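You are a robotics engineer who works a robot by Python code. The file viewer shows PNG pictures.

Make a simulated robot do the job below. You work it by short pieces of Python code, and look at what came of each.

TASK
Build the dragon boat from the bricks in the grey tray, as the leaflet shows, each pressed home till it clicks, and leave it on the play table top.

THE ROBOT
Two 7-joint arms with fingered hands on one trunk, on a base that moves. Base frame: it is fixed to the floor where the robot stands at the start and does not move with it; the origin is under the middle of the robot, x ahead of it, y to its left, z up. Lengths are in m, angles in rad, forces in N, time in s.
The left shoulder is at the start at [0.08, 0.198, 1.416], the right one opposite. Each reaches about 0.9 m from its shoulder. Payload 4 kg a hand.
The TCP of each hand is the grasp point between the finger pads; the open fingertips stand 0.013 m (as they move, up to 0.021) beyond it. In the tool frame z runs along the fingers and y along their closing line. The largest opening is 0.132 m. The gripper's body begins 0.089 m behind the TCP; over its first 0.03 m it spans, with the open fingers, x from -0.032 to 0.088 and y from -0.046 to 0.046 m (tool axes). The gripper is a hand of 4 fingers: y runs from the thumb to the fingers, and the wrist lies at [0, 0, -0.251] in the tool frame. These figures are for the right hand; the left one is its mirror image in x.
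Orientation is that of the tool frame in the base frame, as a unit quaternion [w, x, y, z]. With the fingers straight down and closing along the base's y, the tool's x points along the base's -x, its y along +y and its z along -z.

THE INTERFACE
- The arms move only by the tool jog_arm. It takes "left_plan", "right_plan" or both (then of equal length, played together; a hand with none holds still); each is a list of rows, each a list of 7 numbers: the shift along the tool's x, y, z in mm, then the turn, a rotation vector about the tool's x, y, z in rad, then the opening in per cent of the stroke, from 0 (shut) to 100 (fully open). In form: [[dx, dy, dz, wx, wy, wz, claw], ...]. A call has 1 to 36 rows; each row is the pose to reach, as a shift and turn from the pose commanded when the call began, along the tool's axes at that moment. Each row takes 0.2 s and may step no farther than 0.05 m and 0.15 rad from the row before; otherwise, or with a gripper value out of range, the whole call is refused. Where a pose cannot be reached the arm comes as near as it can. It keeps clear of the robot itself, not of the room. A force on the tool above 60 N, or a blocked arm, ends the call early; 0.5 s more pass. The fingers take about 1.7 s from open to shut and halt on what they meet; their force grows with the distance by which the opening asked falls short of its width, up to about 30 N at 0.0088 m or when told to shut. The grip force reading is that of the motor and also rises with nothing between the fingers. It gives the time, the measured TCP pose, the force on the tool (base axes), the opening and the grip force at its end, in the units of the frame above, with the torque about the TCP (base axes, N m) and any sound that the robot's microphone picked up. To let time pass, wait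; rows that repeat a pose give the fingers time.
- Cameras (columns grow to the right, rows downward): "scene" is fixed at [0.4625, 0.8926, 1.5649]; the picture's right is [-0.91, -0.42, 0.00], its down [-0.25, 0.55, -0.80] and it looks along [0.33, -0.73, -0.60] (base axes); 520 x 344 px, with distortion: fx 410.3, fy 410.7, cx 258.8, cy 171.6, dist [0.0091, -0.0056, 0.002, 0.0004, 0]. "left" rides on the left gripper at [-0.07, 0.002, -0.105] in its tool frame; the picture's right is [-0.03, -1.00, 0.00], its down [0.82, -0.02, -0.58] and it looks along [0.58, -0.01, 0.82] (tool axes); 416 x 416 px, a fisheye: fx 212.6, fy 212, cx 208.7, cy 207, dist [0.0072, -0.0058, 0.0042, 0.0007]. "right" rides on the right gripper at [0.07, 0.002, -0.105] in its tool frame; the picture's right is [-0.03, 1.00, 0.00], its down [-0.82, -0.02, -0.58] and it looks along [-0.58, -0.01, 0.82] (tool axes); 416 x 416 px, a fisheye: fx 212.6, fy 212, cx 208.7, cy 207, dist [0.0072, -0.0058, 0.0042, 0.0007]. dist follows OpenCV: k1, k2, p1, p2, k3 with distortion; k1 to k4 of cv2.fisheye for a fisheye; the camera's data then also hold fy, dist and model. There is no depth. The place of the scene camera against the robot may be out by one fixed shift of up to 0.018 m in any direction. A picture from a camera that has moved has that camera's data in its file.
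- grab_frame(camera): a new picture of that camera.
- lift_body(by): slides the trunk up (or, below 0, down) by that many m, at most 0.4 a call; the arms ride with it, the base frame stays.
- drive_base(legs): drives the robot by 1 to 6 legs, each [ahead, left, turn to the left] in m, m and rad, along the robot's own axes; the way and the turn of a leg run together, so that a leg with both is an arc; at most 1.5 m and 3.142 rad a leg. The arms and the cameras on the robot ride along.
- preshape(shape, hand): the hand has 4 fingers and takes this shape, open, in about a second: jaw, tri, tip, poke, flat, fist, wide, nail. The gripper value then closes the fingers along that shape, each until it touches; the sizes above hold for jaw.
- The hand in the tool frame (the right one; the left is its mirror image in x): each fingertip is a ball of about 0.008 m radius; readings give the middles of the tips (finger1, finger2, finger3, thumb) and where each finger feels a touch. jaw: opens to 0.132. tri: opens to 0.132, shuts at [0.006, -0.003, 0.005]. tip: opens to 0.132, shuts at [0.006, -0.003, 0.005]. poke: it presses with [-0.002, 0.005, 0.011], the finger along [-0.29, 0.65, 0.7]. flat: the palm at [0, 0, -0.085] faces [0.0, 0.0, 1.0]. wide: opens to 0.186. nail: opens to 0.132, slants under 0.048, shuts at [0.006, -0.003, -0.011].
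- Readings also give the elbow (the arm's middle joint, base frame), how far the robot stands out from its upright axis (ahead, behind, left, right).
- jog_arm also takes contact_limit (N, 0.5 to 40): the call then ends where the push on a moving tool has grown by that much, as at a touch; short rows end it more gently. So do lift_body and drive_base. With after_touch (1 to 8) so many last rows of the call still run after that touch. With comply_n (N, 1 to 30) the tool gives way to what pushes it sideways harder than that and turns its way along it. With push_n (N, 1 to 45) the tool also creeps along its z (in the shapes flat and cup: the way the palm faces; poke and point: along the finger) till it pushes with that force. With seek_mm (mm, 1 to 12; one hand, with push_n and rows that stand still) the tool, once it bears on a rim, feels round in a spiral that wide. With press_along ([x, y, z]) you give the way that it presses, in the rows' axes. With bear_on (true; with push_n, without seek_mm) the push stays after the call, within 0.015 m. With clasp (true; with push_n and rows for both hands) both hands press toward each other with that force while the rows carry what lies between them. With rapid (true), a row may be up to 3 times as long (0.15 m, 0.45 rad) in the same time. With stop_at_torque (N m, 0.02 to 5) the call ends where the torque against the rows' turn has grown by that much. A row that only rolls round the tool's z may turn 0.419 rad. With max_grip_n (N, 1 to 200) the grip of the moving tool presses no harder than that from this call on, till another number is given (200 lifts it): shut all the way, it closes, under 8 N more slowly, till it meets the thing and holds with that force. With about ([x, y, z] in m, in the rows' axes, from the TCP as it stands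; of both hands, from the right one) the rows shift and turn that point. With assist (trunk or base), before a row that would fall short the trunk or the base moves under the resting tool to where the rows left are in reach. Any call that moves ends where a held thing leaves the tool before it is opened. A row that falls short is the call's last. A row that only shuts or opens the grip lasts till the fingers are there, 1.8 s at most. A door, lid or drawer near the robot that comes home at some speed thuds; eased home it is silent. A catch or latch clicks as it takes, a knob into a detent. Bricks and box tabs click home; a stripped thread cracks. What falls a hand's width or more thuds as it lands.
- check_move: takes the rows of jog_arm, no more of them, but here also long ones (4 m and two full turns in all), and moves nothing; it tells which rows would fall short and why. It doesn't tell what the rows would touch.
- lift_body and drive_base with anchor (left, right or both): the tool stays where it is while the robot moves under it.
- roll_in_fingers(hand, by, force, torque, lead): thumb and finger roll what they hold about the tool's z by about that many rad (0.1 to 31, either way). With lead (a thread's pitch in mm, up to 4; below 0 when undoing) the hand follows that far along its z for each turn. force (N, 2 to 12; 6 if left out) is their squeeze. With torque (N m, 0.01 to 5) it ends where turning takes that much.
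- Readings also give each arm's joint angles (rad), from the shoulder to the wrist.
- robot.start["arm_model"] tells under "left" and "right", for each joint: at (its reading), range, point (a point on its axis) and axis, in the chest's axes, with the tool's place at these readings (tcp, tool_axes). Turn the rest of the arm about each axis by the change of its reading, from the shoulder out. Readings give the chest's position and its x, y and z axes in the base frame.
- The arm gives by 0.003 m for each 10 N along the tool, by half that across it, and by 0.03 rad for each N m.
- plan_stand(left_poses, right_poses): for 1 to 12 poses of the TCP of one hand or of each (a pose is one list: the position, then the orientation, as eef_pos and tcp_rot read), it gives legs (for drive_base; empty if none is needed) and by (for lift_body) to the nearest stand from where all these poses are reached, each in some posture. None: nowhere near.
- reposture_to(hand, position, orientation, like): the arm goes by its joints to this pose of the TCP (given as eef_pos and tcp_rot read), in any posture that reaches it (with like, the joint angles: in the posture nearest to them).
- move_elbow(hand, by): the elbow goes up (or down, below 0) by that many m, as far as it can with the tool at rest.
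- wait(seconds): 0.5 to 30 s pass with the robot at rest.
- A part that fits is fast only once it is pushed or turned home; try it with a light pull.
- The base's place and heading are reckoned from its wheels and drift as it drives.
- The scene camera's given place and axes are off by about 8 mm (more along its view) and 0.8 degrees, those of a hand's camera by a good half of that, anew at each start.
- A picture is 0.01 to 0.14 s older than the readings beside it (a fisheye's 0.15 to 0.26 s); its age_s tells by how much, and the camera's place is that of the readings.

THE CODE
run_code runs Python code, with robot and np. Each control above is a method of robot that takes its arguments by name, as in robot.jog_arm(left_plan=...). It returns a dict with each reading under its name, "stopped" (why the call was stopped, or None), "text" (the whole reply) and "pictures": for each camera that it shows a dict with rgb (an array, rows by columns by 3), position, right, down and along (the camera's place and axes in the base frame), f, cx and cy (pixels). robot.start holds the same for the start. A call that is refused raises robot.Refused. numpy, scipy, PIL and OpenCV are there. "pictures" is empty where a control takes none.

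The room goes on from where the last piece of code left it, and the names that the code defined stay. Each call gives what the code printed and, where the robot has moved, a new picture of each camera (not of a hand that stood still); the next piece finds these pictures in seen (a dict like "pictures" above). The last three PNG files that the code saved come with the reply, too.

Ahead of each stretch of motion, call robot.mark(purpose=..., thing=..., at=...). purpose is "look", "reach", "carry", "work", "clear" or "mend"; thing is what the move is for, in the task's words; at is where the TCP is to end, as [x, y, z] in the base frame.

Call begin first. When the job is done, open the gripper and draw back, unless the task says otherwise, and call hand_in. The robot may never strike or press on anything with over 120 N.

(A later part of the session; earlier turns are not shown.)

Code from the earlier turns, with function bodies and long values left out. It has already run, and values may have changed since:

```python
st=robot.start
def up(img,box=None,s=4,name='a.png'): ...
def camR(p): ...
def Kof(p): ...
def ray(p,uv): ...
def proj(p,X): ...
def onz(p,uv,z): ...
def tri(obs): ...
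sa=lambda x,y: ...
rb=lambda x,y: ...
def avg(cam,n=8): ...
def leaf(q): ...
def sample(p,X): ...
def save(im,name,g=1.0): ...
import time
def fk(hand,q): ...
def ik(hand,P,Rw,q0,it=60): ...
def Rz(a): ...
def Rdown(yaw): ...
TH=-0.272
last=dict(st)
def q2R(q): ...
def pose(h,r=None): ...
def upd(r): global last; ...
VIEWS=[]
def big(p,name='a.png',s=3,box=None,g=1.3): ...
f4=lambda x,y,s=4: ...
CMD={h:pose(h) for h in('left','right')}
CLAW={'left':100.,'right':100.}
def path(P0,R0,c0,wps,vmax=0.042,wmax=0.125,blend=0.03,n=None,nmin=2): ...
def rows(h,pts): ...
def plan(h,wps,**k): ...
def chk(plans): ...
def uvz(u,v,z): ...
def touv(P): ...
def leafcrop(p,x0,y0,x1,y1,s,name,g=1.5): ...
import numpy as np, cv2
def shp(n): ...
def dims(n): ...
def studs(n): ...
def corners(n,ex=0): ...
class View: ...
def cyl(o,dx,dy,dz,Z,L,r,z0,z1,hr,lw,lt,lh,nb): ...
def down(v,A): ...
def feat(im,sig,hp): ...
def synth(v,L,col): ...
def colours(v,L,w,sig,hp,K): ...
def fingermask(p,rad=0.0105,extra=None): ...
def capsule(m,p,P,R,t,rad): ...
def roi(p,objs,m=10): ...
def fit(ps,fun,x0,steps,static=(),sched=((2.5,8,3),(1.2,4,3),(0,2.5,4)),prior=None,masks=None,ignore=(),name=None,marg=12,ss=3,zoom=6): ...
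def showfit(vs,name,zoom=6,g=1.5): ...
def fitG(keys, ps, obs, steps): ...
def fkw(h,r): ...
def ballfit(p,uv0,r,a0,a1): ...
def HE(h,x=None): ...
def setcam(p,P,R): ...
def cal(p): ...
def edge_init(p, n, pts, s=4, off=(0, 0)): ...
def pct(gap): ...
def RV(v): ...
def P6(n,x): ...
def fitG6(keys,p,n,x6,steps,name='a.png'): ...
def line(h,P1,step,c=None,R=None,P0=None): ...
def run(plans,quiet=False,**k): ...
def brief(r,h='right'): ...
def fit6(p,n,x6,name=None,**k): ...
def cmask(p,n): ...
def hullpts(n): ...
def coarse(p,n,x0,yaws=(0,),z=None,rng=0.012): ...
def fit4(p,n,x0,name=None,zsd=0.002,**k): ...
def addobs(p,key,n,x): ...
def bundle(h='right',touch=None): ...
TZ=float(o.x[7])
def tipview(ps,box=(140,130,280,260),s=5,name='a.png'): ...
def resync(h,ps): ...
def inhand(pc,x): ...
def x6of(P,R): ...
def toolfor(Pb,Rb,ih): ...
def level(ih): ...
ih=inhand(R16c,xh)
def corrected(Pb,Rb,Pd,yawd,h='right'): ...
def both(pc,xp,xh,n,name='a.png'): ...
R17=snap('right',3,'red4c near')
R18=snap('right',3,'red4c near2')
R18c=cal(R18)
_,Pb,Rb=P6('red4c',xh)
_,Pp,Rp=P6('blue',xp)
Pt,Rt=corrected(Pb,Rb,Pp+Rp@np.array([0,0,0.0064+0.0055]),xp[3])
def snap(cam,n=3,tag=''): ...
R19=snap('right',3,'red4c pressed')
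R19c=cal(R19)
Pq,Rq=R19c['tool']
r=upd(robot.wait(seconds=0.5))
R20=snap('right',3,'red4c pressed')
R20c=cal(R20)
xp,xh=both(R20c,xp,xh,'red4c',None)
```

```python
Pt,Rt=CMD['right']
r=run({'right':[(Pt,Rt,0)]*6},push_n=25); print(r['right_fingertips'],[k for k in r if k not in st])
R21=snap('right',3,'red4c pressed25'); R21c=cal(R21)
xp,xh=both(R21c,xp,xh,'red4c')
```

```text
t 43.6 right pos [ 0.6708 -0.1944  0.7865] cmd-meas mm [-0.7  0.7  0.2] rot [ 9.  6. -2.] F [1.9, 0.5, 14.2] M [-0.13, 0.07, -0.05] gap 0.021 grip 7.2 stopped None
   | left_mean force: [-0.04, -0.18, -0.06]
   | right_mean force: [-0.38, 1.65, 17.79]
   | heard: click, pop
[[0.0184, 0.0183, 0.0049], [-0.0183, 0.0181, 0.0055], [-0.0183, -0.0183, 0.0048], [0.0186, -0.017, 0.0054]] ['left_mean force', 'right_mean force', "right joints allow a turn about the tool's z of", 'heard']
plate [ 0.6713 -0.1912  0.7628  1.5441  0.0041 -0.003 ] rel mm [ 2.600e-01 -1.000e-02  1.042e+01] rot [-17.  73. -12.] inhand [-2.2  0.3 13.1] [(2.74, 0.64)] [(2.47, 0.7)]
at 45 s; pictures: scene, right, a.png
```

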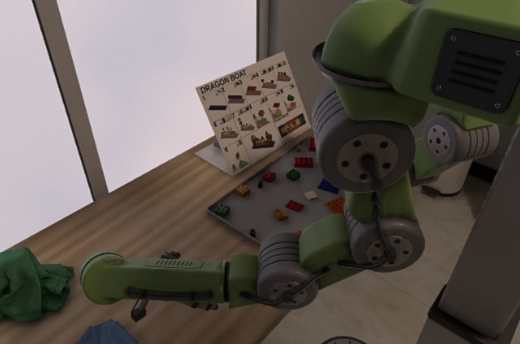

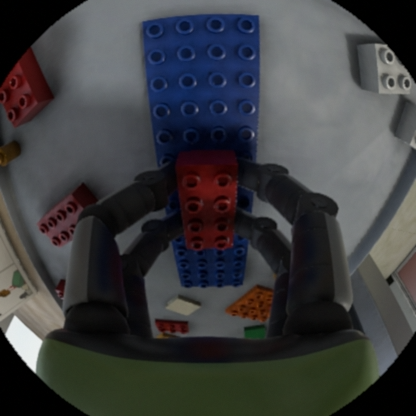

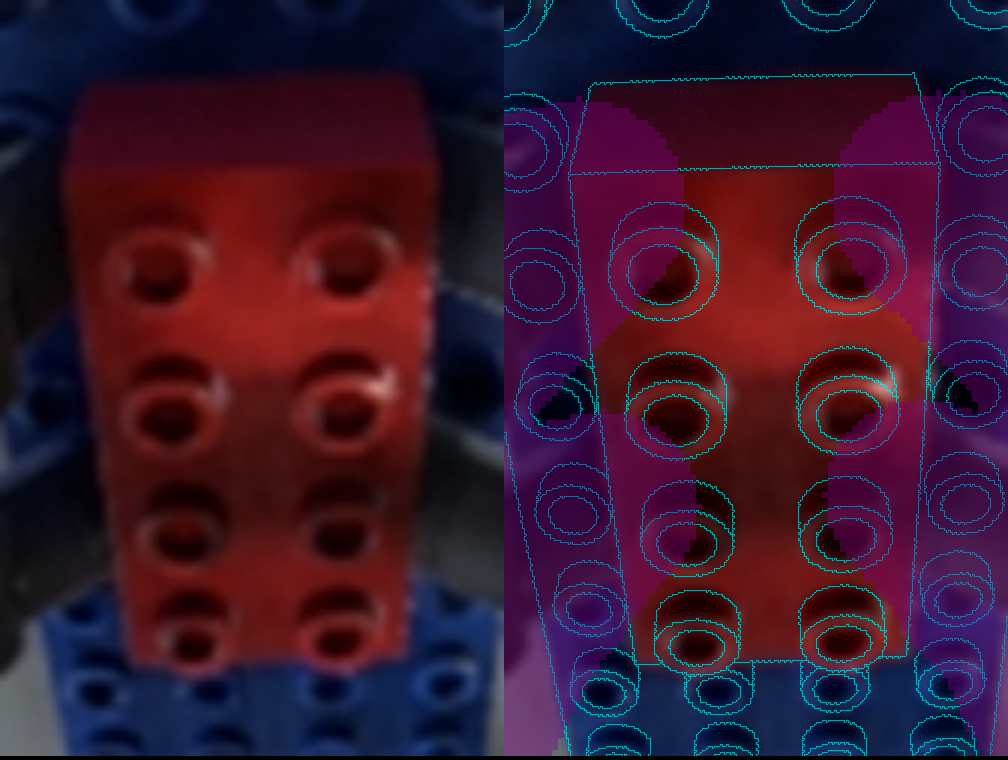

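```python
Pt,Rt=CMD['right']
robot.mark(purpose='mend',thing='red 2x4 brick',at=list(map(float,Pt+[0,0,0.006])))
r=run({'right':[(Pt+[0,0,0.003],Rt,0),(Pt+[0,0,0.0055],Rt,0),(Pt+[0,0,0.0055],Rt,pct(0.034)),(Pt+[0,0,0.007],Rt,pct(0.042)),(Pt+[0,0,0.009],Rt,pct(0.042))]}); print(r['right_fingertips'])
R22=snap('right',3,'red4c released'); R22c=cal(R22)
xp,xh=both(R22c,xp,xh-[0,0,0.002,0,0,0],'red4c')
```

```text
t 47.4 right pos [ 0.6701 -0.1943  0.7893] cmd-meas mm [ 0.4 -0.2  1.9] rot [ 6. -0. -2.] F [1.4, -0.2, 6.1] M [0.0, 0.11, -0.01] gap 0.0473 grip 0.1 stopped None
   | right_touch: [[0.0204, 0.0349, 0.0104], [-0.0191, 0.0332, 0.0112], -, -]
[[0.0178, 0.0353, 0.0052], [-0.0179, 0.034, 0.0045], [-0.0184, -0.0307, 0.0045], [0.0183, -0.0302, 0.0042]]
plate [ 0.6729 -0.1924  0.7639  1.4956 -0.0038 -0.0078] rel mm [ 2.73 -1.65  7.28] rot [-147.  -17.  -15.] inhand [-3.4 -3.7 17.8] [(4.43, 0.18)] [(4.57, 0.14)]
at 47 s; pictures: scene, right, a.png
```

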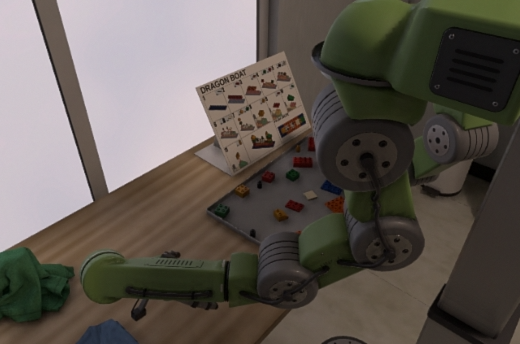

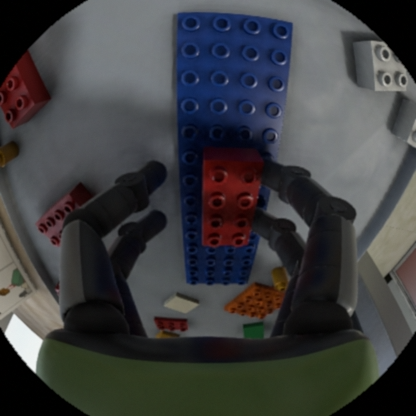

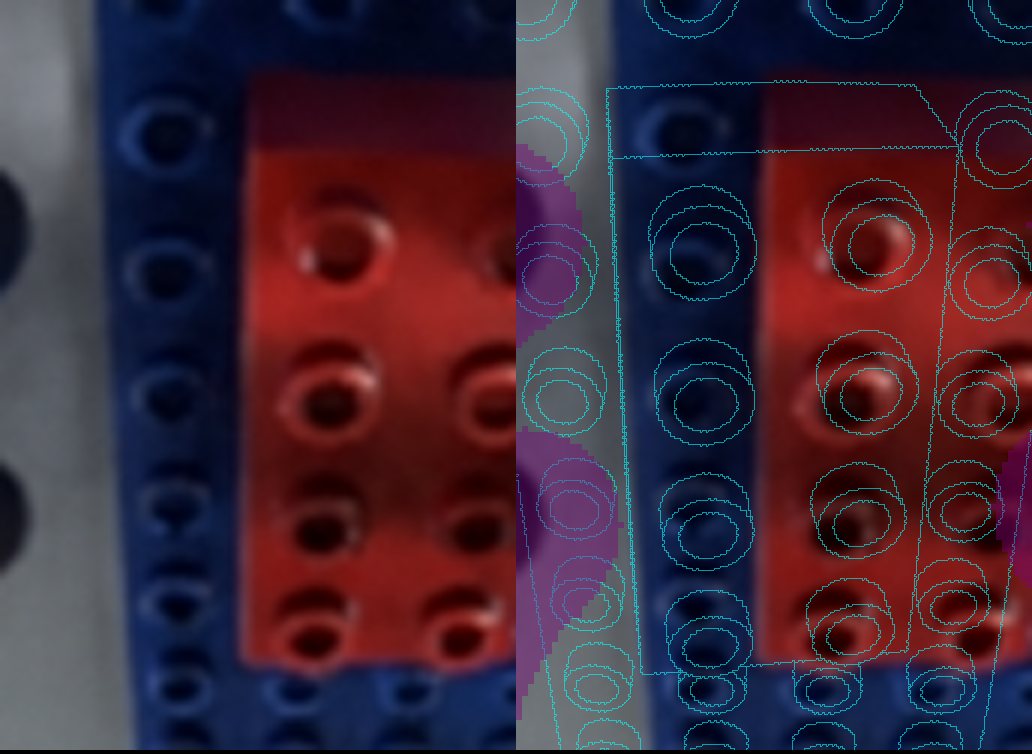

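```python
xq=coarse(R22c,'blue',np.r_[0.656,-0.191,TZ,1.49]); xp=np.r_[xq,0,0]
xh=np.r_[xq[:2],TZ+0.008,xq[3],0,0]
xp,xh=both(R22c,xp,xh,'red4c'); xp,xh=both(R22c,xp,xh,'red4c')
print(R22c['tool'][0], (inhand(R22c,xp)[0]*1000).round(1))
tipview([R22c],box=(120,120,340,280),s=6,name='b.png')
```

```text
plate [ 6.579e-01 -1.913e-01  7.640e-01  1.482e+00 -8.000e-04  2.600e-03] rel mm [ 0.03 -0.01  9.74] rot [-23.  32.  -5.] inhand [-1.4 12.9 15.2] [(3.25, 0.51)] [(2.94, 0.64)]
plate [ 6.580e-01 -1.913e-01  7.640e-01  1.482e+00 -8.000e-04  1.500e-03] rel mm [ 0.3  -0.07  9.47] rot [-27.  28.  -5.] inhand [-1.7 12.8 15.5] [(3.22, 0.52)] [(2.91, 0.65)]
[ 0.67082861 -0.19304985  0.7889478 ] [-1.4 12.9 25. ]
at 47 s; pictures: a.png, b.png
```

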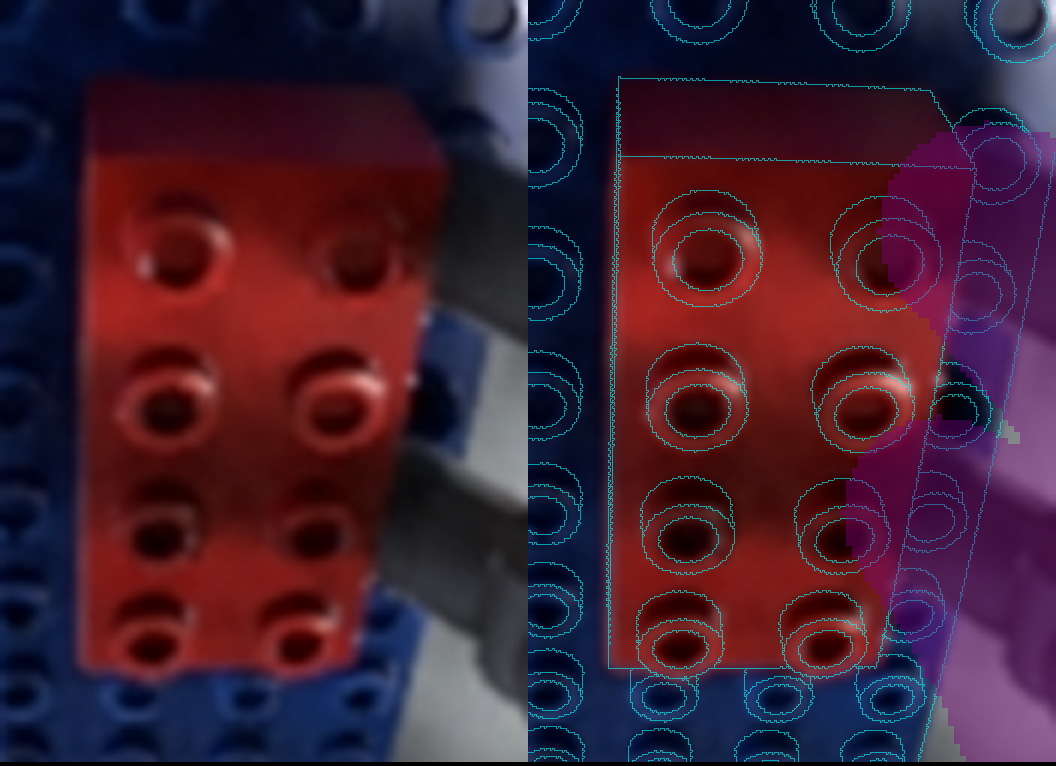

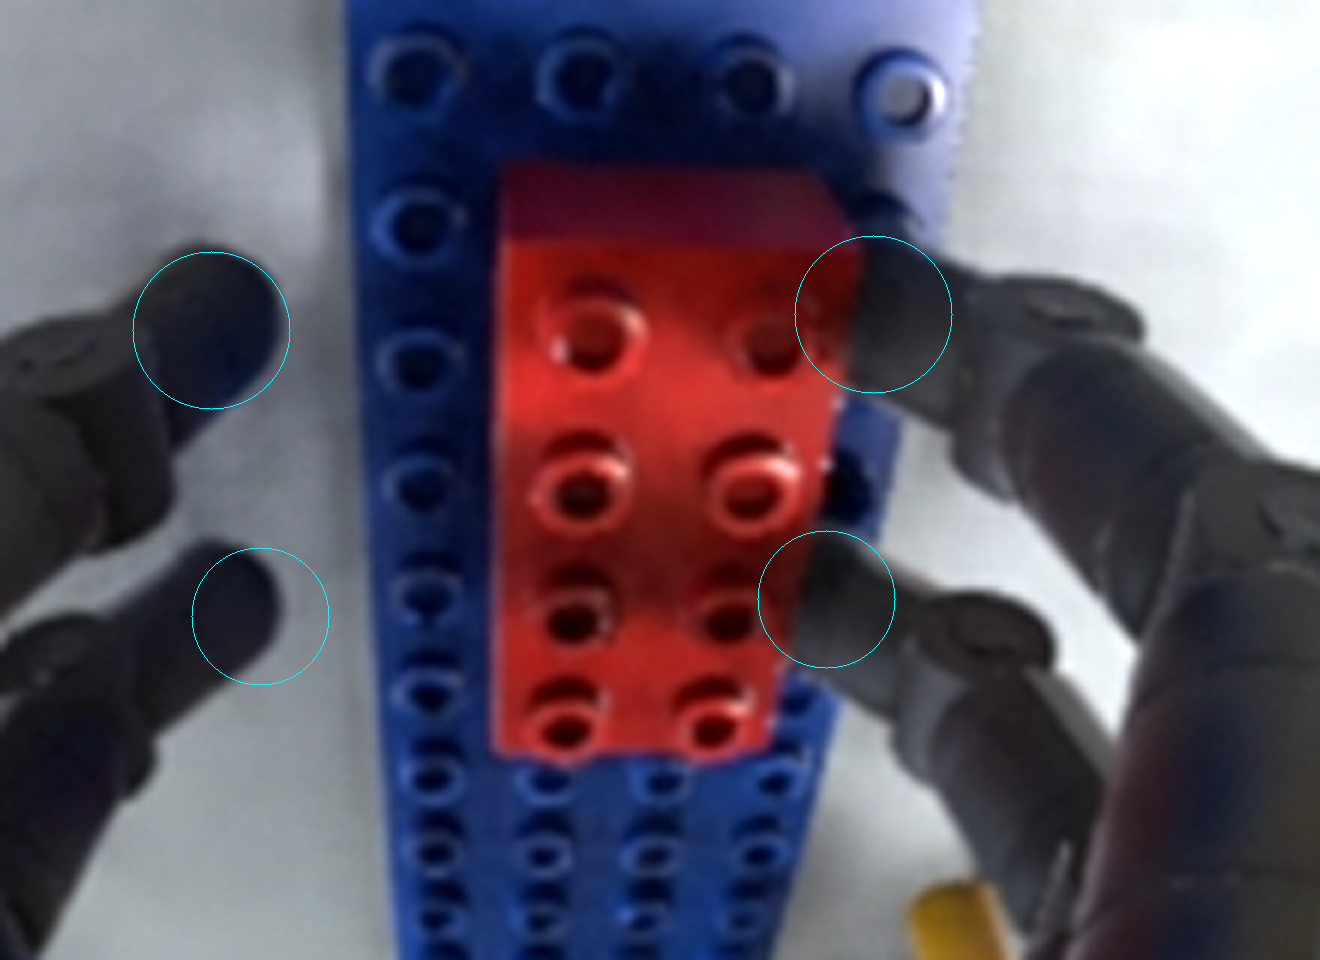

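```python
CMD['right']=(CMD['right'][0]-[0,0,0.005],CMD['right'][1]); Pt,Rt=CMD['right']; g=CLAW['right']; yv=Rt[:,1]
Rn=Rdown(xh[3]); Pn=np.array([xh[0],xh[1],0.819])
pts=[(Pt+[0,0,0.005],Rt,g),(Pt+[0,0,0.008]+yv*0.003,Rt,g),(Pt+[0,0,0.016]+yv*0.008,Rt,g),(Pn-[0,0,0.005],Rn,g),(Pn,Rn,pct(0.03)),(Pn,Rn,pct(0.015)),(Pn,Rn,0)]
r=run({'right':pts},max_grip_n=8); print(r['right_fingertips'])
R23=snap('right',3,'red4c above'); R23c=cal(R23)
xp,xh=both(R23c,xp,xh,'red4c')
big(R23,'b.png',4,(60,100,360,340),2.2)
```

```text
t 50.7 right pos [ 0.6568 -0.1902  0.8171] cmd-meas mm [ 1.3 -0.8  1.9] rot [ 3. -0.  1.] F [-0.8, -0.5, -0.9] M [-0.04, 0.0, 0.0] gap 0.0 grip 7.7 stopped None
   | left_mean force: [-0.01, 0.01, 0.09]
   | right_mean force: [-0.04, 0.1, 0.03]
[[0.0181, 0.0054, 0.0043], [-0.0185, 0.005, 0.0049], [-0.0187, -0.0065, 0.0045], [0.0191, -0.0052, 0.005]]
plate [ 6.5750e-01 -1.9120e-01  7.6260e-01  1.4973e+00 -3.0000e-04 -1.8900e-02] rel mm [-0.05 -2.66 11.61] rot [-1. 29. 13.] inhand [ 1.6 -2.2 42.9] [(5.43, 0.08)] [(2.17, 0.42)]
at 51 s; pictures: scene, right, a.png, b.png
```

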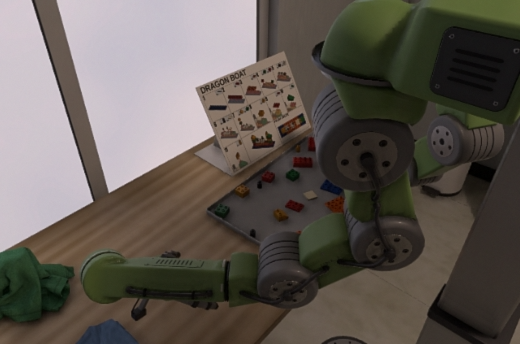

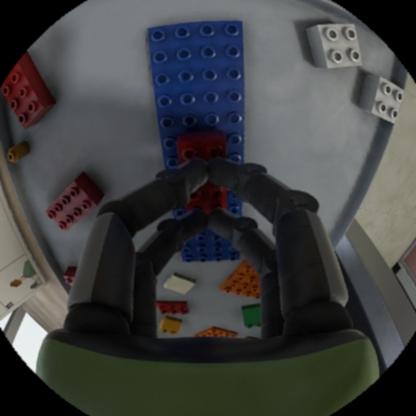

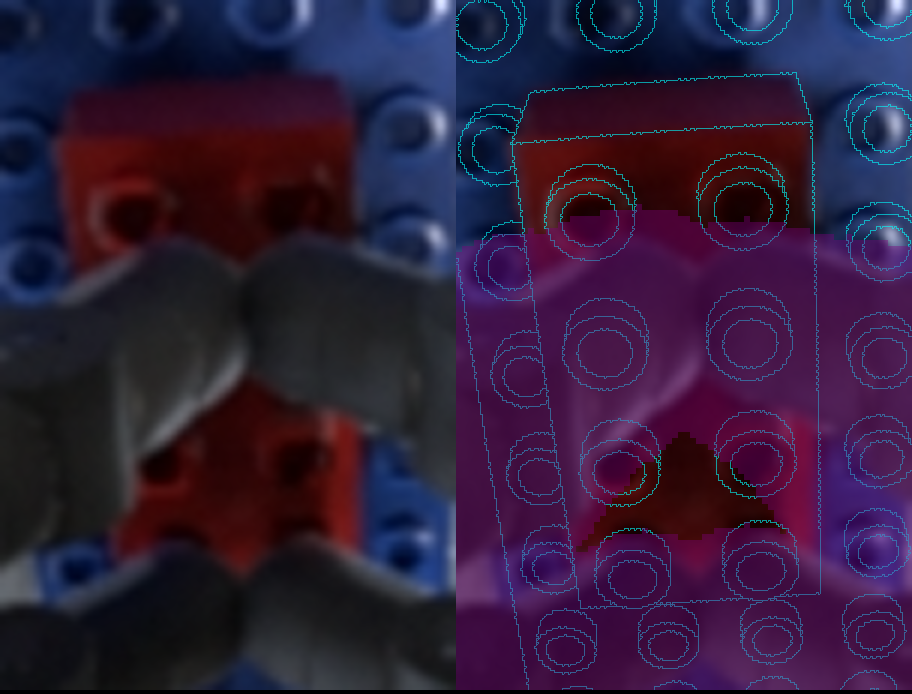

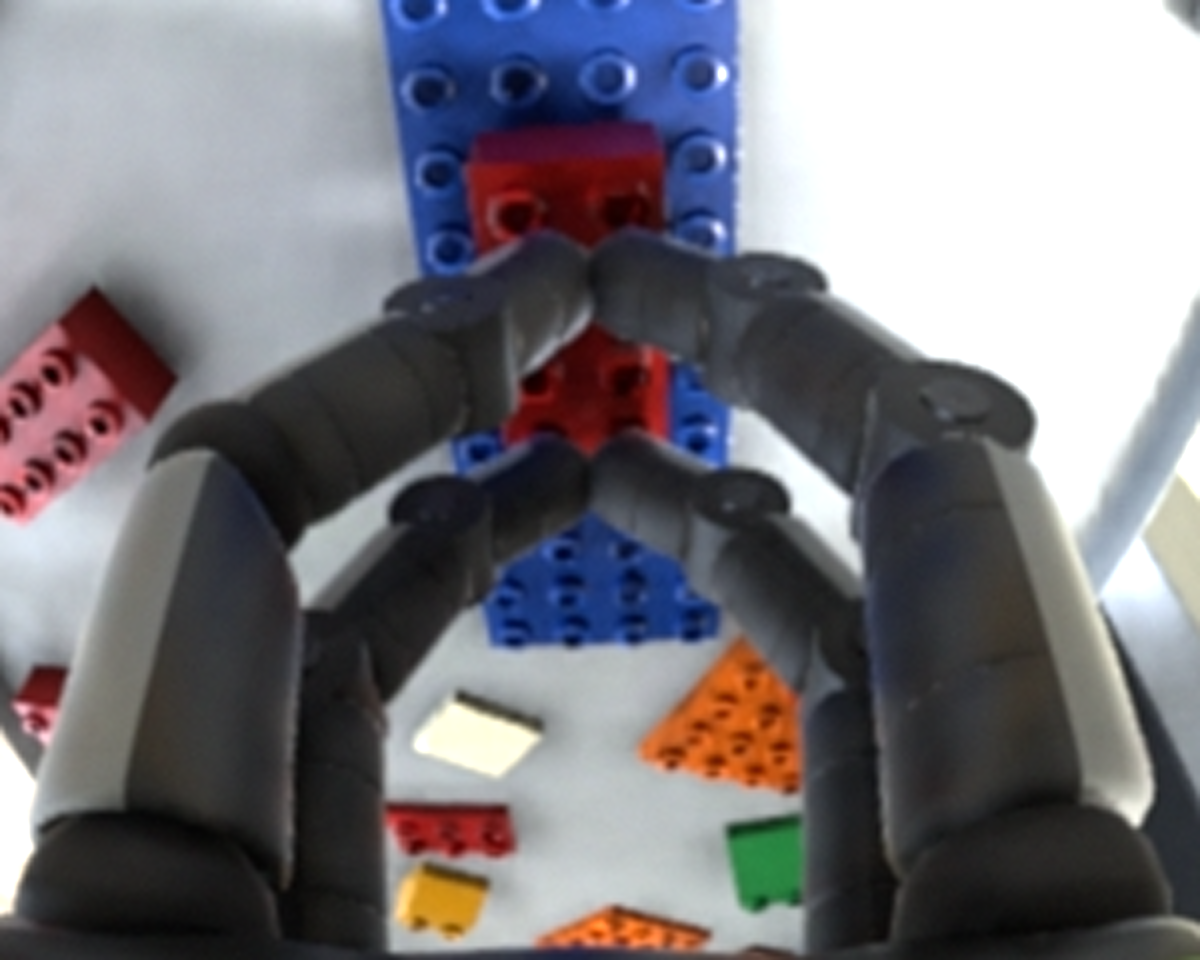

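```python
xq=coarse(R23c,'blue',xp[:4]); print(xq); xp=np.r_[xq,0,0]
xp,sd,info,vs=fit([R23c],lambda x:[P6('blue',x)],xp,[2e-4,2e-4,3e-4,.003,.004,.004],ignore=[P6('red4c',xh)])
xp,xh=both(R23c,xp,xh,'red4c')
print((inhand(R23c,xp)[0]*1000).round(1))
```

```text
[ 0.66051452 -0.1923464   0.7626044   1.49878811]
plate [ 6.6020e-01 -1.9110e-01  7.6280e-01  1.5026e+00 -1.1000e-03 -7.5000e-03] rel mm [-0.3  -0.24 10.67] rot [-26.  34.   1.] inhand [ 1.5 -2.6 43.7] [(2.85, 0.67)] [(2.09, 0.45)]
[ 1.2 -2.4 54.3]
at 51 s; pictures: a.png
```

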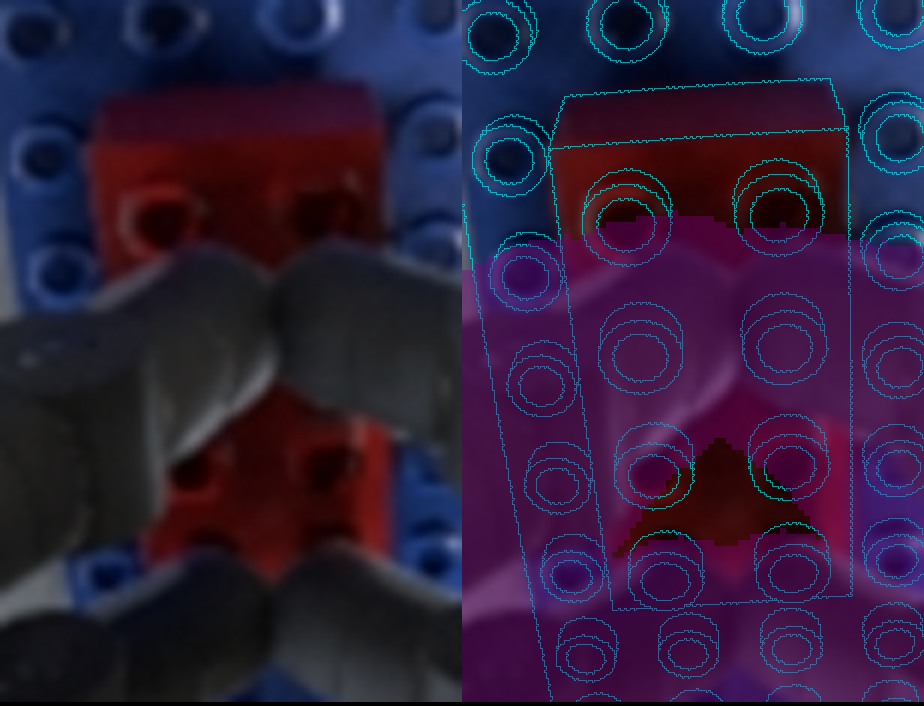

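```python
CMD['right']=(CMD['right'][0]-[0.001,-0.0005,0.0018],CMD['right'][1]); Pt,Rt=CMD['right']
Pt=Pt+Rt@np.array([0.0013,-0.0025,0.004]); Rt=Rz(0.02)@Rt
robot.mark(purpose='work',thing='red 2x4 brick',at=list(map(float,Pt-[0,0,0.006])))
r=run({'right':[(Pt,Rt,0)]})
r=run({'right':[(Pt,Rt,0)]*7},push_n=25); print(r['right_fingertips'])
R24=snap('right',3,'red4c top press'); R24c=cal(R24)
xp,xh=both(R24c,xp,xh-[0,0,0.003,0,0,0],'red4c')
```

```text
t 51.2 right pos [ 0.6577 -0.1936  0.8134] cmd-meas mm [ 1.7  1.6 -0.2] rot [ 1. -1.  7.] F [-0.6, 0.0, 0.2] M [0.0, -0.02, 0.01] gap 0.0 grip 7.8 stopped None
t 52.9 right pos [ 0.6605 -0.1926  0.8063] cmd-meas mm [-1.1  0.6  6.9] rot [16.  6. -4.] F [-0.1, 1.6, 26.5] M [-0.13, 0.05, 0.03] gap 0.0 grip 8.5 stopped None
   | left_mean force: [0.19, 0.11, 0.03]
   | right_mean force: [0.94, -0.06, 16.01]
   | heard: click
[[0.0183, 0.0047, 0.0049], [-0.0178, 0.004, 0.0046], [-0.0186, -0.003, 0.0031], [0.0188, -0.0019, 0.0039]]
plate [ 6.5960e-01 -1.9140e-01  7.6310e-01  1.5035e+00 -1.7000e-03 -9.0000e-04] rel mm [ 0.08  0.25 12.41] rot [  6. -84.   0.] inhand [-1.3  2.3 30.2] [(2.84, 0.65)] [(2.35, 0.41)]
at 53 s; pictures: scene, right, a.png
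```

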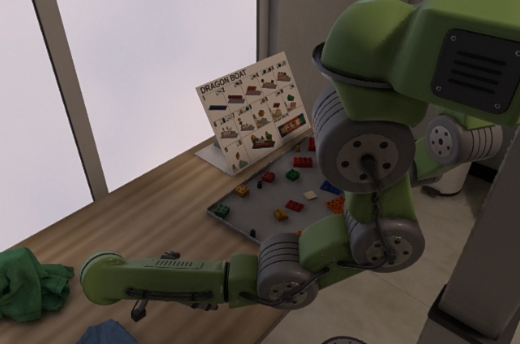

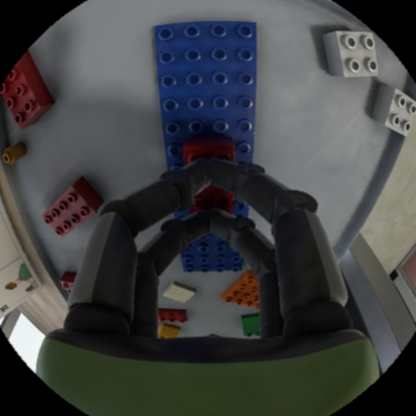

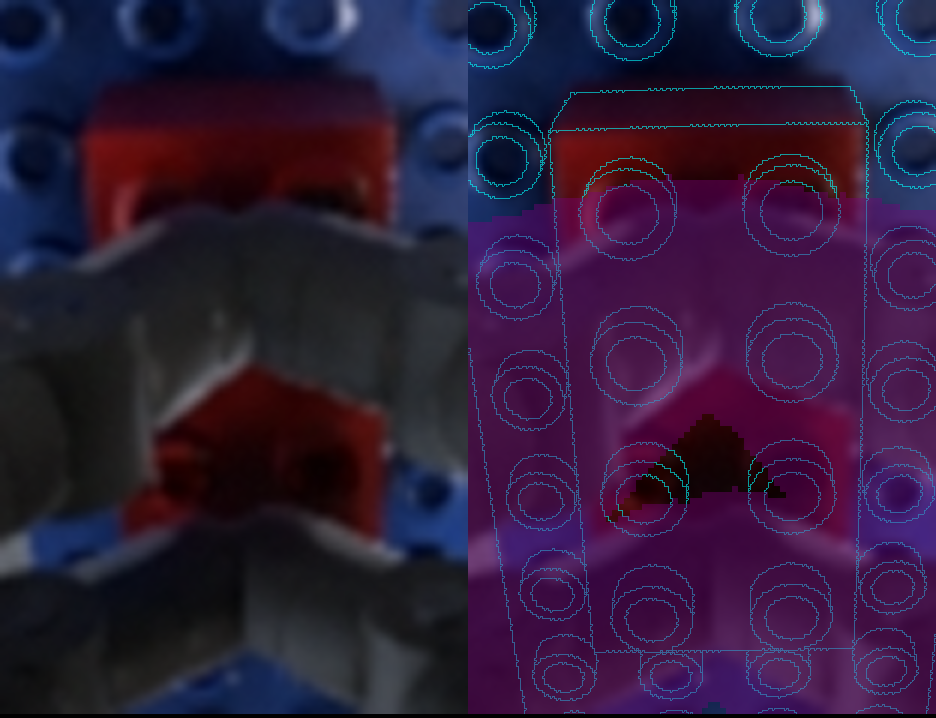

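```python
def run(plans,quiet=False,**k):
    args={h+'_plan':rows(h,p) for h,p in plans.items()}
    r=upd(robot.jog_arm(**args,**k))
    for h,p in plans.items():
        CMD[h]=(p[-1][0].copy(),p[-1][1].copy()); CLAW[h]=p[-1][2]
        if not quiet: brief(r,h)
        if r['stopped'] or 'push_n' in k:
            P,R=pose(h); F=np.array(r[h+'_force']); F=F*(np.linalg.norm(F)>2.5)
            if r['stopped']: CMD[h]=(P-F*np.array([1.5e-4,1.5e-4,4e-4]),CMD[h][1])
            else: CMD[h]=(np.r_[CMD[h][0][:2],P[2]-F[2]*4e-4],CMD[h][1])
    return r
Rt=CMD['right'][1]; Pt=np.r_[Pt[:2],0.8063-0.0106]; CMD['right']=(Pt,Rt)
robot.mark(purpose='reach',thing='blue plate with its red 2x4 brick',at=[float(xp[0]),float(xp[1]),TZ+0.026])
pts=[(Pt+[0,0,0.008],Rt,0),(Pt+[0,0,0.016],Rt,0),(Pt+[0,0,0.020],Rt,0),(Pt+[0,0,0.020],Rt,pct(0.018)),(Pt+[0,0,0.020],Rt,pct(0.036)),(Pt+[0,0,0.018],Rt,pct(0.046)),(Pt+[0,0,0.014],Rt,pct(0.046))]
r=run({'right':pts})
R25=snap('right',3,'red4c seated?'); R25c=cal(R25)
xp,xh=both(R25c,xp,np.r_[xp[:2],xp[2]+0.0064,xp[3:]],'red4c'); print(R25c['tool'][0],CMD['right'][0])
```

```text
t 55.6 right pos [ 0.6578 -0.1923  0.8082] cmd-meas mm [1.6 0.3 1.5] rot [-3. -3. -3.] F [-0.2, 0.3, 0.7] M [0.0, 0.02, 0.0] gap 0.0446 grip 0.1 stopped None
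plate [ 0.6588 -0.1918  0.7594  1.5047 -0.     -0.0024] rel mm [-0.45 -0.15  7.09] rot [-4. -0. -1.] inhand [ 0.4 -0.  42. ] [(3.02, 0.64)] [(3.15, 0.61)]
[ 0.65897202 -0.19186288  0.8085258 ] [ 0.65943131 -0.19202065  0.8097    ]
at 56 s; pictures: scene, right, a.png
```

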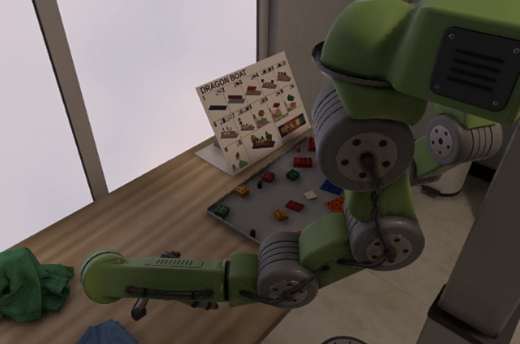

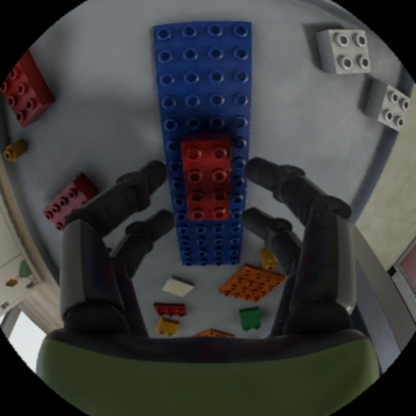

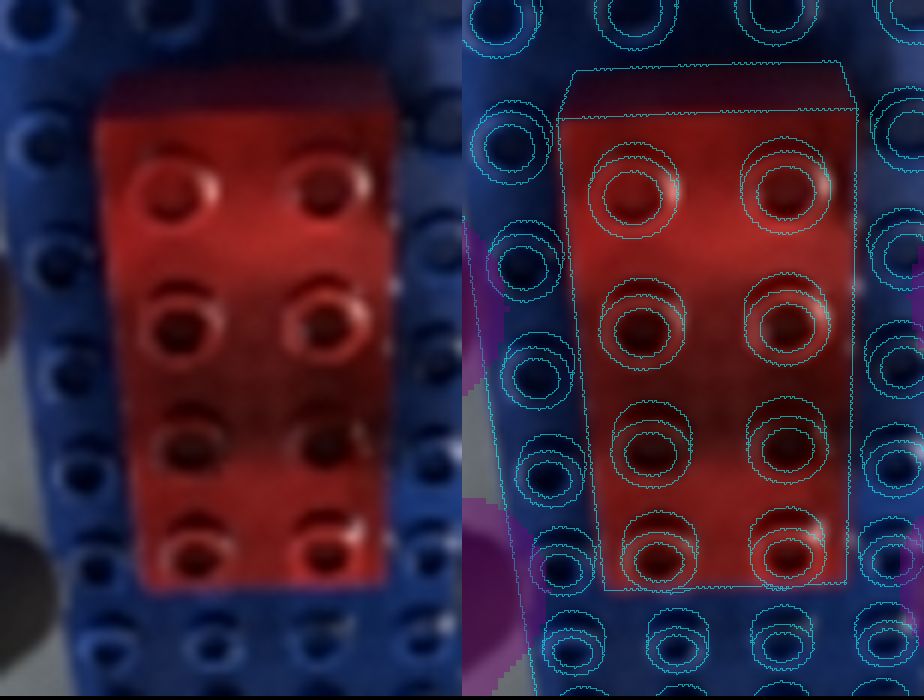

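```python
CMD['right']=(CMD['right'][0]-[0.001,0.0,0.0013],CMD['right'][1]); Pt,Rt=CMD['right']
Pt=np.array([0.6588,-0.1918,0.7897])
pr=plan('right',[(Pt,Rt,pct(0.040))],vmax=0.008)
r=run({'right':pr+[pr[-1]]})
if np.linalg.norm(r['right_force'])<3:
    r=run({'right':[(Pt,Rt,0)]*2},max_grip_n=3); print(r['right_fingertips'])
    R26=snap('right',3,'handle grip'); R26c=cal(R26)
    xp[2]=TZ; xp,xh=both(R26c,xp,np.r_[xp[:2],xp[2]+0.0064,xp[3:]],'red4c')
```

```text
t 56.7 right pos [ 0.6585 -0.1918  0.7889] cmd-meas mm [0.3 0.  0.8] rot [-0. -3. -3.] F [0.3, -0.2, 0.5] M [0.0, -0.02, 0.0] gap 0.0398 grip 0.1 stopped None
t 57.9 right pos [ 0.6584 -0.1919  0.7884] cmd-meas mm [0.4 0.1 1.3] rot [-0. -3. -3.] F [0.4, 0.0, 0.4] M [0.01, 0.0, 0.0] gap 0.0247 grip 3.1 stopped None
   | left_mean force: [-0.05, 0.05, -0.02]
   | right_mean force: [0.14, 0.08, 0.42]
   | right_touch: [[0.0179, 0.016, 0.0052], [-0.0182, 0.0153, 0.0043], [-0.0177, -0.0147, 0.0051], [0.0189, -0.0161, 0.0061]]
[[0.0184, 0.0191, 0.005], [-0.0181, 0.0186, 0.005], [-0.0182, -0.0195, 0.005], [0.0181, -0.0194, 0.0044]]
plate [ 6.587e-01 -1.912e-01  7.621e-01  1.505e+00 -9.000e-04 -2.900e-03] rel mm [ 0.17 -0.2   6.42] rot [ -5. -12.  -2.] inhand [ 0.2  0.  19.5] [(2.87, 0.63)] [(2.62, 0.66)]
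at 58 s; pictures: scene, right, a.png
```

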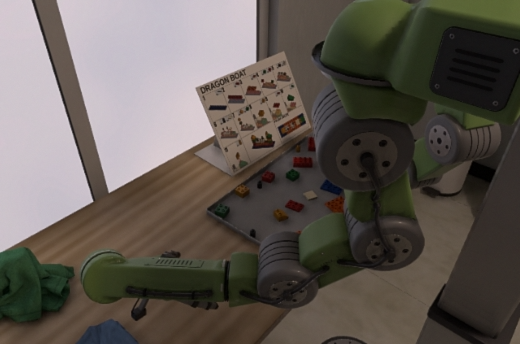

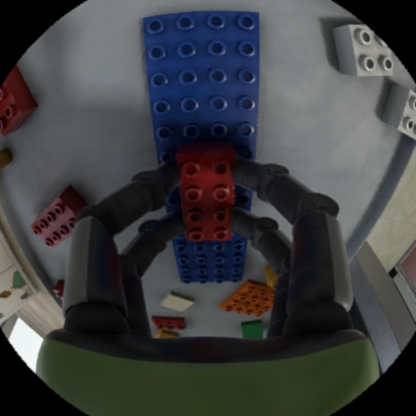

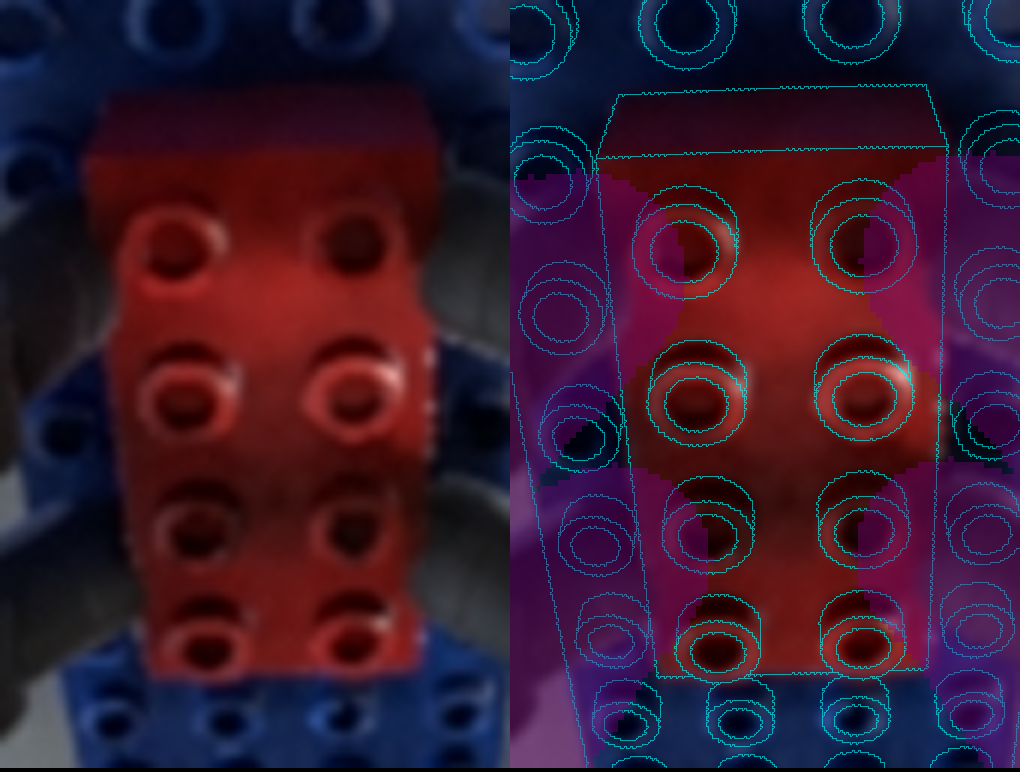

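```python
site=uvz(0.668,0.165,TZ)
robot.mark(purpose='carry',thing='blue plate with its red 2x4 brick',at=list(map(float,site+[0,0,0.024])))
Pt,Rt=CMD['right']
pr=plan('right',[(Pt+[0,0,0.016],Rt,0)],vmax=0.005)
r=run({'right':pr+[pr[-1]]}); print(r['right_fingertips'])
R27=snap('right',3,'handle lifted'); R27c=cal(R27)
xp[2]+=0.015; xp,xh=both(R27c,xp,np.r_[xp[:2],xp[2]+0.0064,xp[3:]],'red4c')
```

```text
t 59.4 right pos [ 0.6586 -0.1927  0.8049] cmd-meas mm [0.2 0.9 0.8] rot [-1. -1. -3.] F [0.3, -0.1, -1.0] M [0.0, -0.03, 0.02] gap 0.0251 grip 3.2 stopped None
   | right_touch: [[0.0177, 0.016, 0.0048], [-0.0187, 0.0162, 0.0049], [-0.0182, -0.015, 0.0056], [0.018, -0.0156, 0.005]]
[[0.0184, 0.0191, 0.005], [-0.0184, 0.021, 0.0052], [-0.0182, -0.0195, 0.005], [0.0181, -0.0194, 0.0044]]
plate [ 6.5900e-01 -1.9140e-01  7.7960e-01  1.5068e+00 -1.3000e-03 -4.1000e-03] rel mm [ 0.16 -0.    6.49] rot [  3. -11.  -0.] inhand [ 0.2  0.4 18.9] [(3.02, 0.62)] [(2.63, 0.65)]
at 59 s; pictures: scene, right, a.png
```

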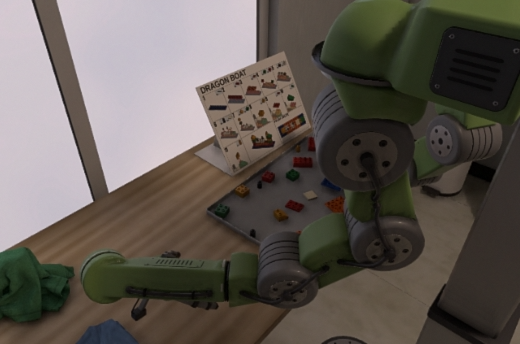

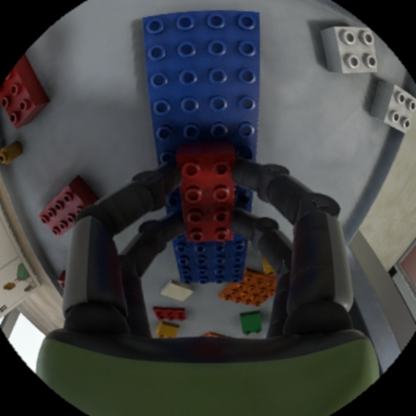

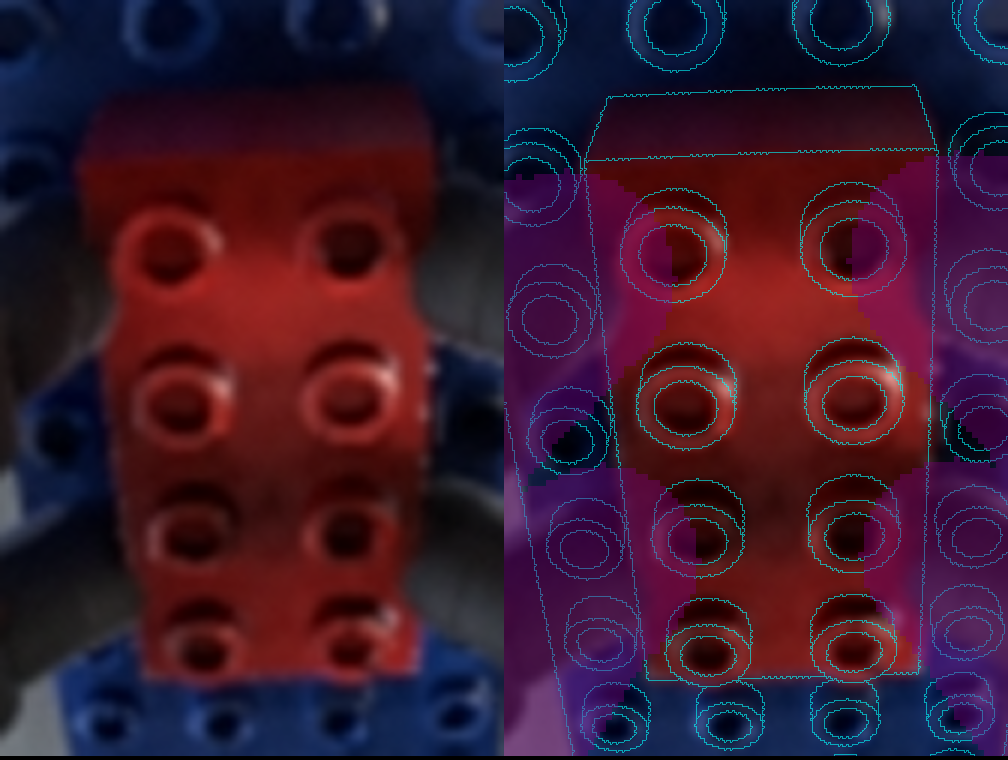

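```python
Pt,Rt=CMD['right']; RS=Rdown(TH); s0=touv(Pt); print(s0)
wp=[(Pt+[0,0,0.042],Rt,0),(uvz(0.58,0.165,0.848),RS,0),(uvz(0.668,0.165,0.84),RS,0),(uvz(0.668,0.165,TZ+0.0255+0.005),RS,0)]
pr=plan('right',wp,blend=0.025,vmax=0.035); pr+=[pr[-1]]*2; print(len(pr))
rr=robot.check_move(right_plan=rows('right',pr)); print(rr['text'])
if 'every row' in rr['text']:
    r=run({'right':pr}); print(r['right_joint angles'])
    R28=snap('right',3,'site hover'); R28c=cal(R28); L3=snap('left',3,'site hover'); L3c=cal(L3)
    ihp=inhand(R27c,xp); Pq,Rq=R28c['tool']; xp=x6of(Pq+Rq@ihp[0],Rq@ihp[1])
    xp,xh=both(R28c,xp,np.r_[xp[:2],xp[2]+0.0064,xp[3:]],'red4c')
    save(cv2.resize(L3['rgb'][::-1,::-1][130:330,50:370],None,fx=4,fy=4,interpolation=cv2.INTER_CUBIC),'b.png',1.6)
```

```text
[0.14799903 0.16510896 0.8057    ]
23
every row is in reach
right fingertips at the last pose, as now bent (base frame): [[0.786, 0.331, 0.788], [0.821, 0.323, 0.788], [0.81, 0.285, 0.788], [0.775, 0.295, 0.788]]
t 64.8 right pos [0.8013 0.3075 0.7928] cmd-meas mm [-2.9  1.6  0.5] rot [ 6. -3.  1.] F [-0.8, 0.2, -0.5] M [0.01, 0.03, -0.04] gap 0.0252 grip 3.0 stopped None
   | left_mean force: [0.22, 0.0, 0.01]
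   | right_mean force: [0.0, 0.0, -0.74]
   | right_touch: [[0.0177, 0.0161, 0.0046], [-0.0181, 0.0156, 0.005], [-0.0181, -0.0158, 0.0049], [0.0187, -0.0157, 0.0058]]
[-0.845, 0.325, 0.049, 1.442, 2.309, 2.288, 1.59]
plate [ 0.7999  0.3072  0.7684 -0.2641 -0.0131  0.0009] rel mm [ 0.1  -0.03  6.75] rot [-2. -2.  0.] inhand [ 0.2  0.1 18.8] [(2.52, 0.67)] [(3.57, 0.71)]
at 65 s; pictures: scene, right, a.png, b.png
```

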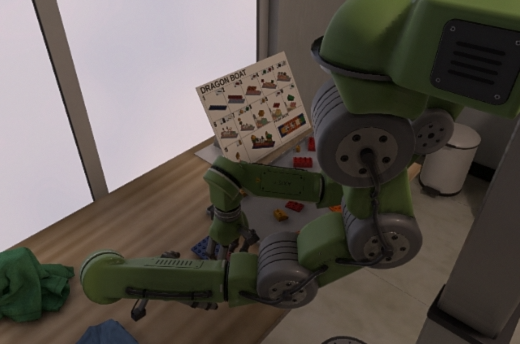

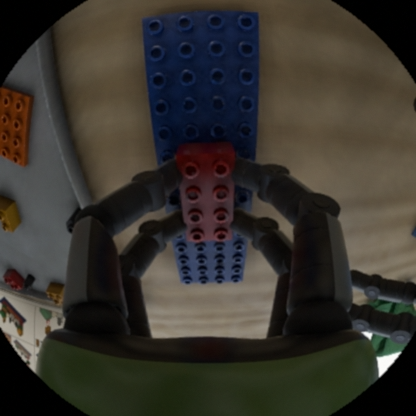

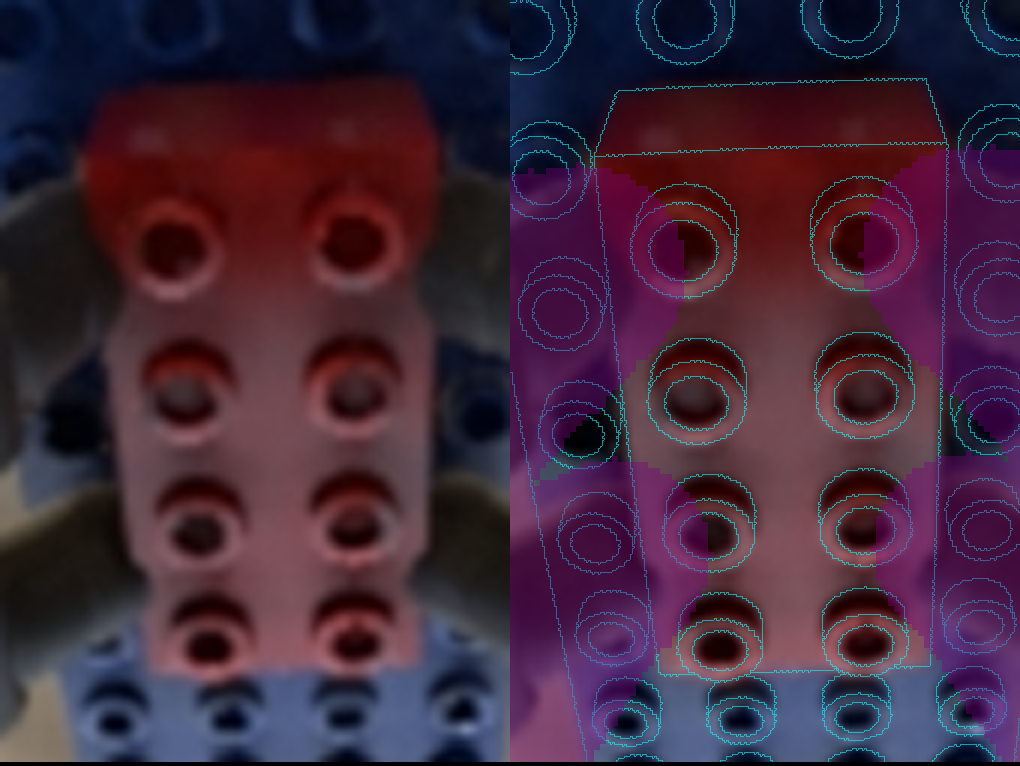

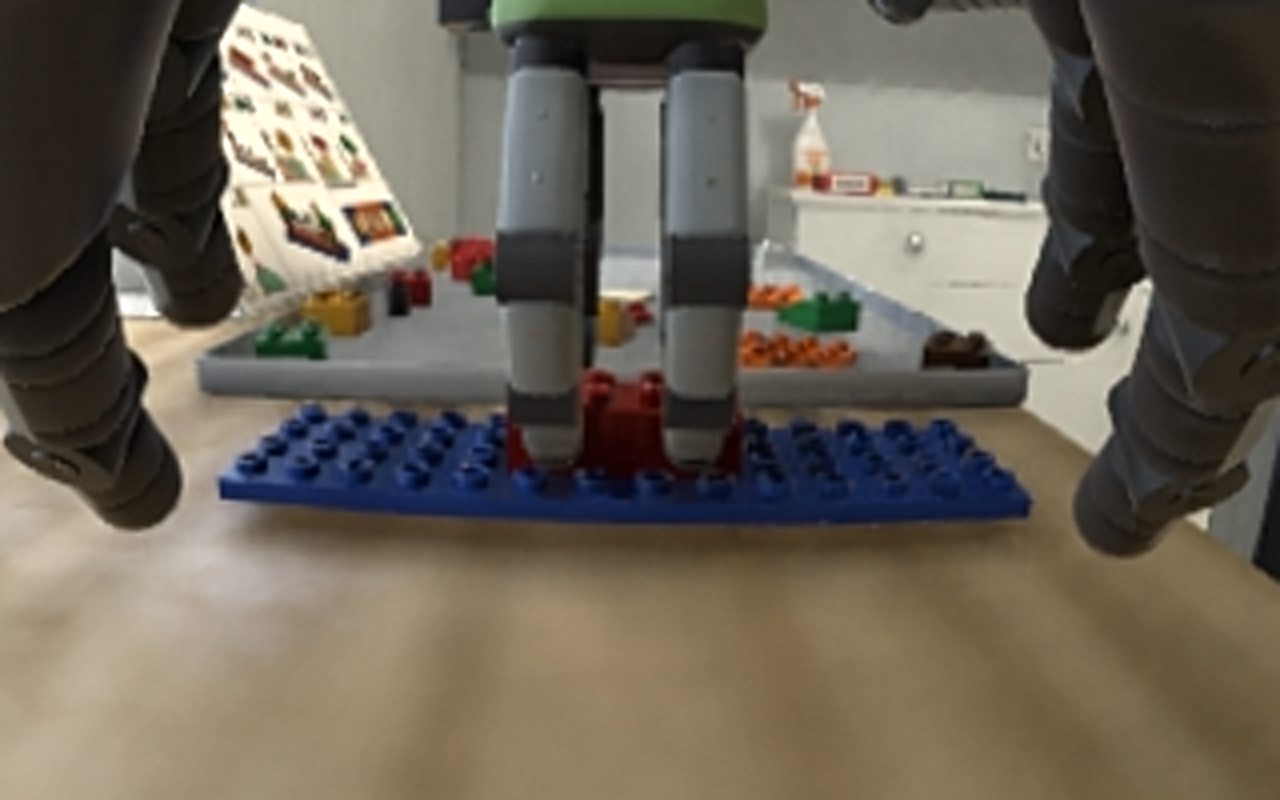

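```python
Pt,Rt=CMD['right']
pr=plan('right',[(Pt-[0,0,0.0075],Rt,0)],vmax=0.003)
r=run({'right':pr+[pr[-1]]*3})
R29=snap('right',3,'site down'); R29c=cal(R29); L4=snap('left',3,'site down'); L4c=cal(L4)
xp[2]-=0.0075; xp,xh=both(R29c,xp,np.r_[xp[:2],xp[2]+0.0064,xp[3:]],'red4c',None)
def side(p,name='b.png',g=1.6,box=(80,140,340,290),s=5):
    save(cv2.resize(p['rgb'][::-1,::-1][box[1]:box[3],box[0]:box[2]],None,fx=s,fy=s,interpolation=cv2.INTER_CUBIC),name,g)
side(L4)
```

```text
t 66.3 right pos [0.7999 0.3078 0.7857] cmd-meas mm [-1.5  1.3  0.1] rot [ 6. -3.  1.] F [0.6, 0.6, -0.9] M [0.01, -0.03, -0.02] gap 0.0252 grip 2.7 stopped None
   | left_mean force: [0.43, 0.15, 0.08]
   | right_mean force: [-0.13, -0.31, -0.17]
   | right_touch: [[0.0177, 0.016, 0.0046], [-0.0179, 0.0164, 0.0054], [-0.0188, -0.0163, 0.0046], [0.0189, -0.0157, 0.0053]]
plate [ 0.7992  0.3076  0.761  -0.2645 -0.0142  0.0017] rel mm [ 0.1  -0.07  6.75] rot [-3. -2.  0.] inhand [ 0.2  0.1 18.8] [(2.58, 0.67)] [(3.77, 0.7)]
at 66 s; pictures: scene, right, b.png
```

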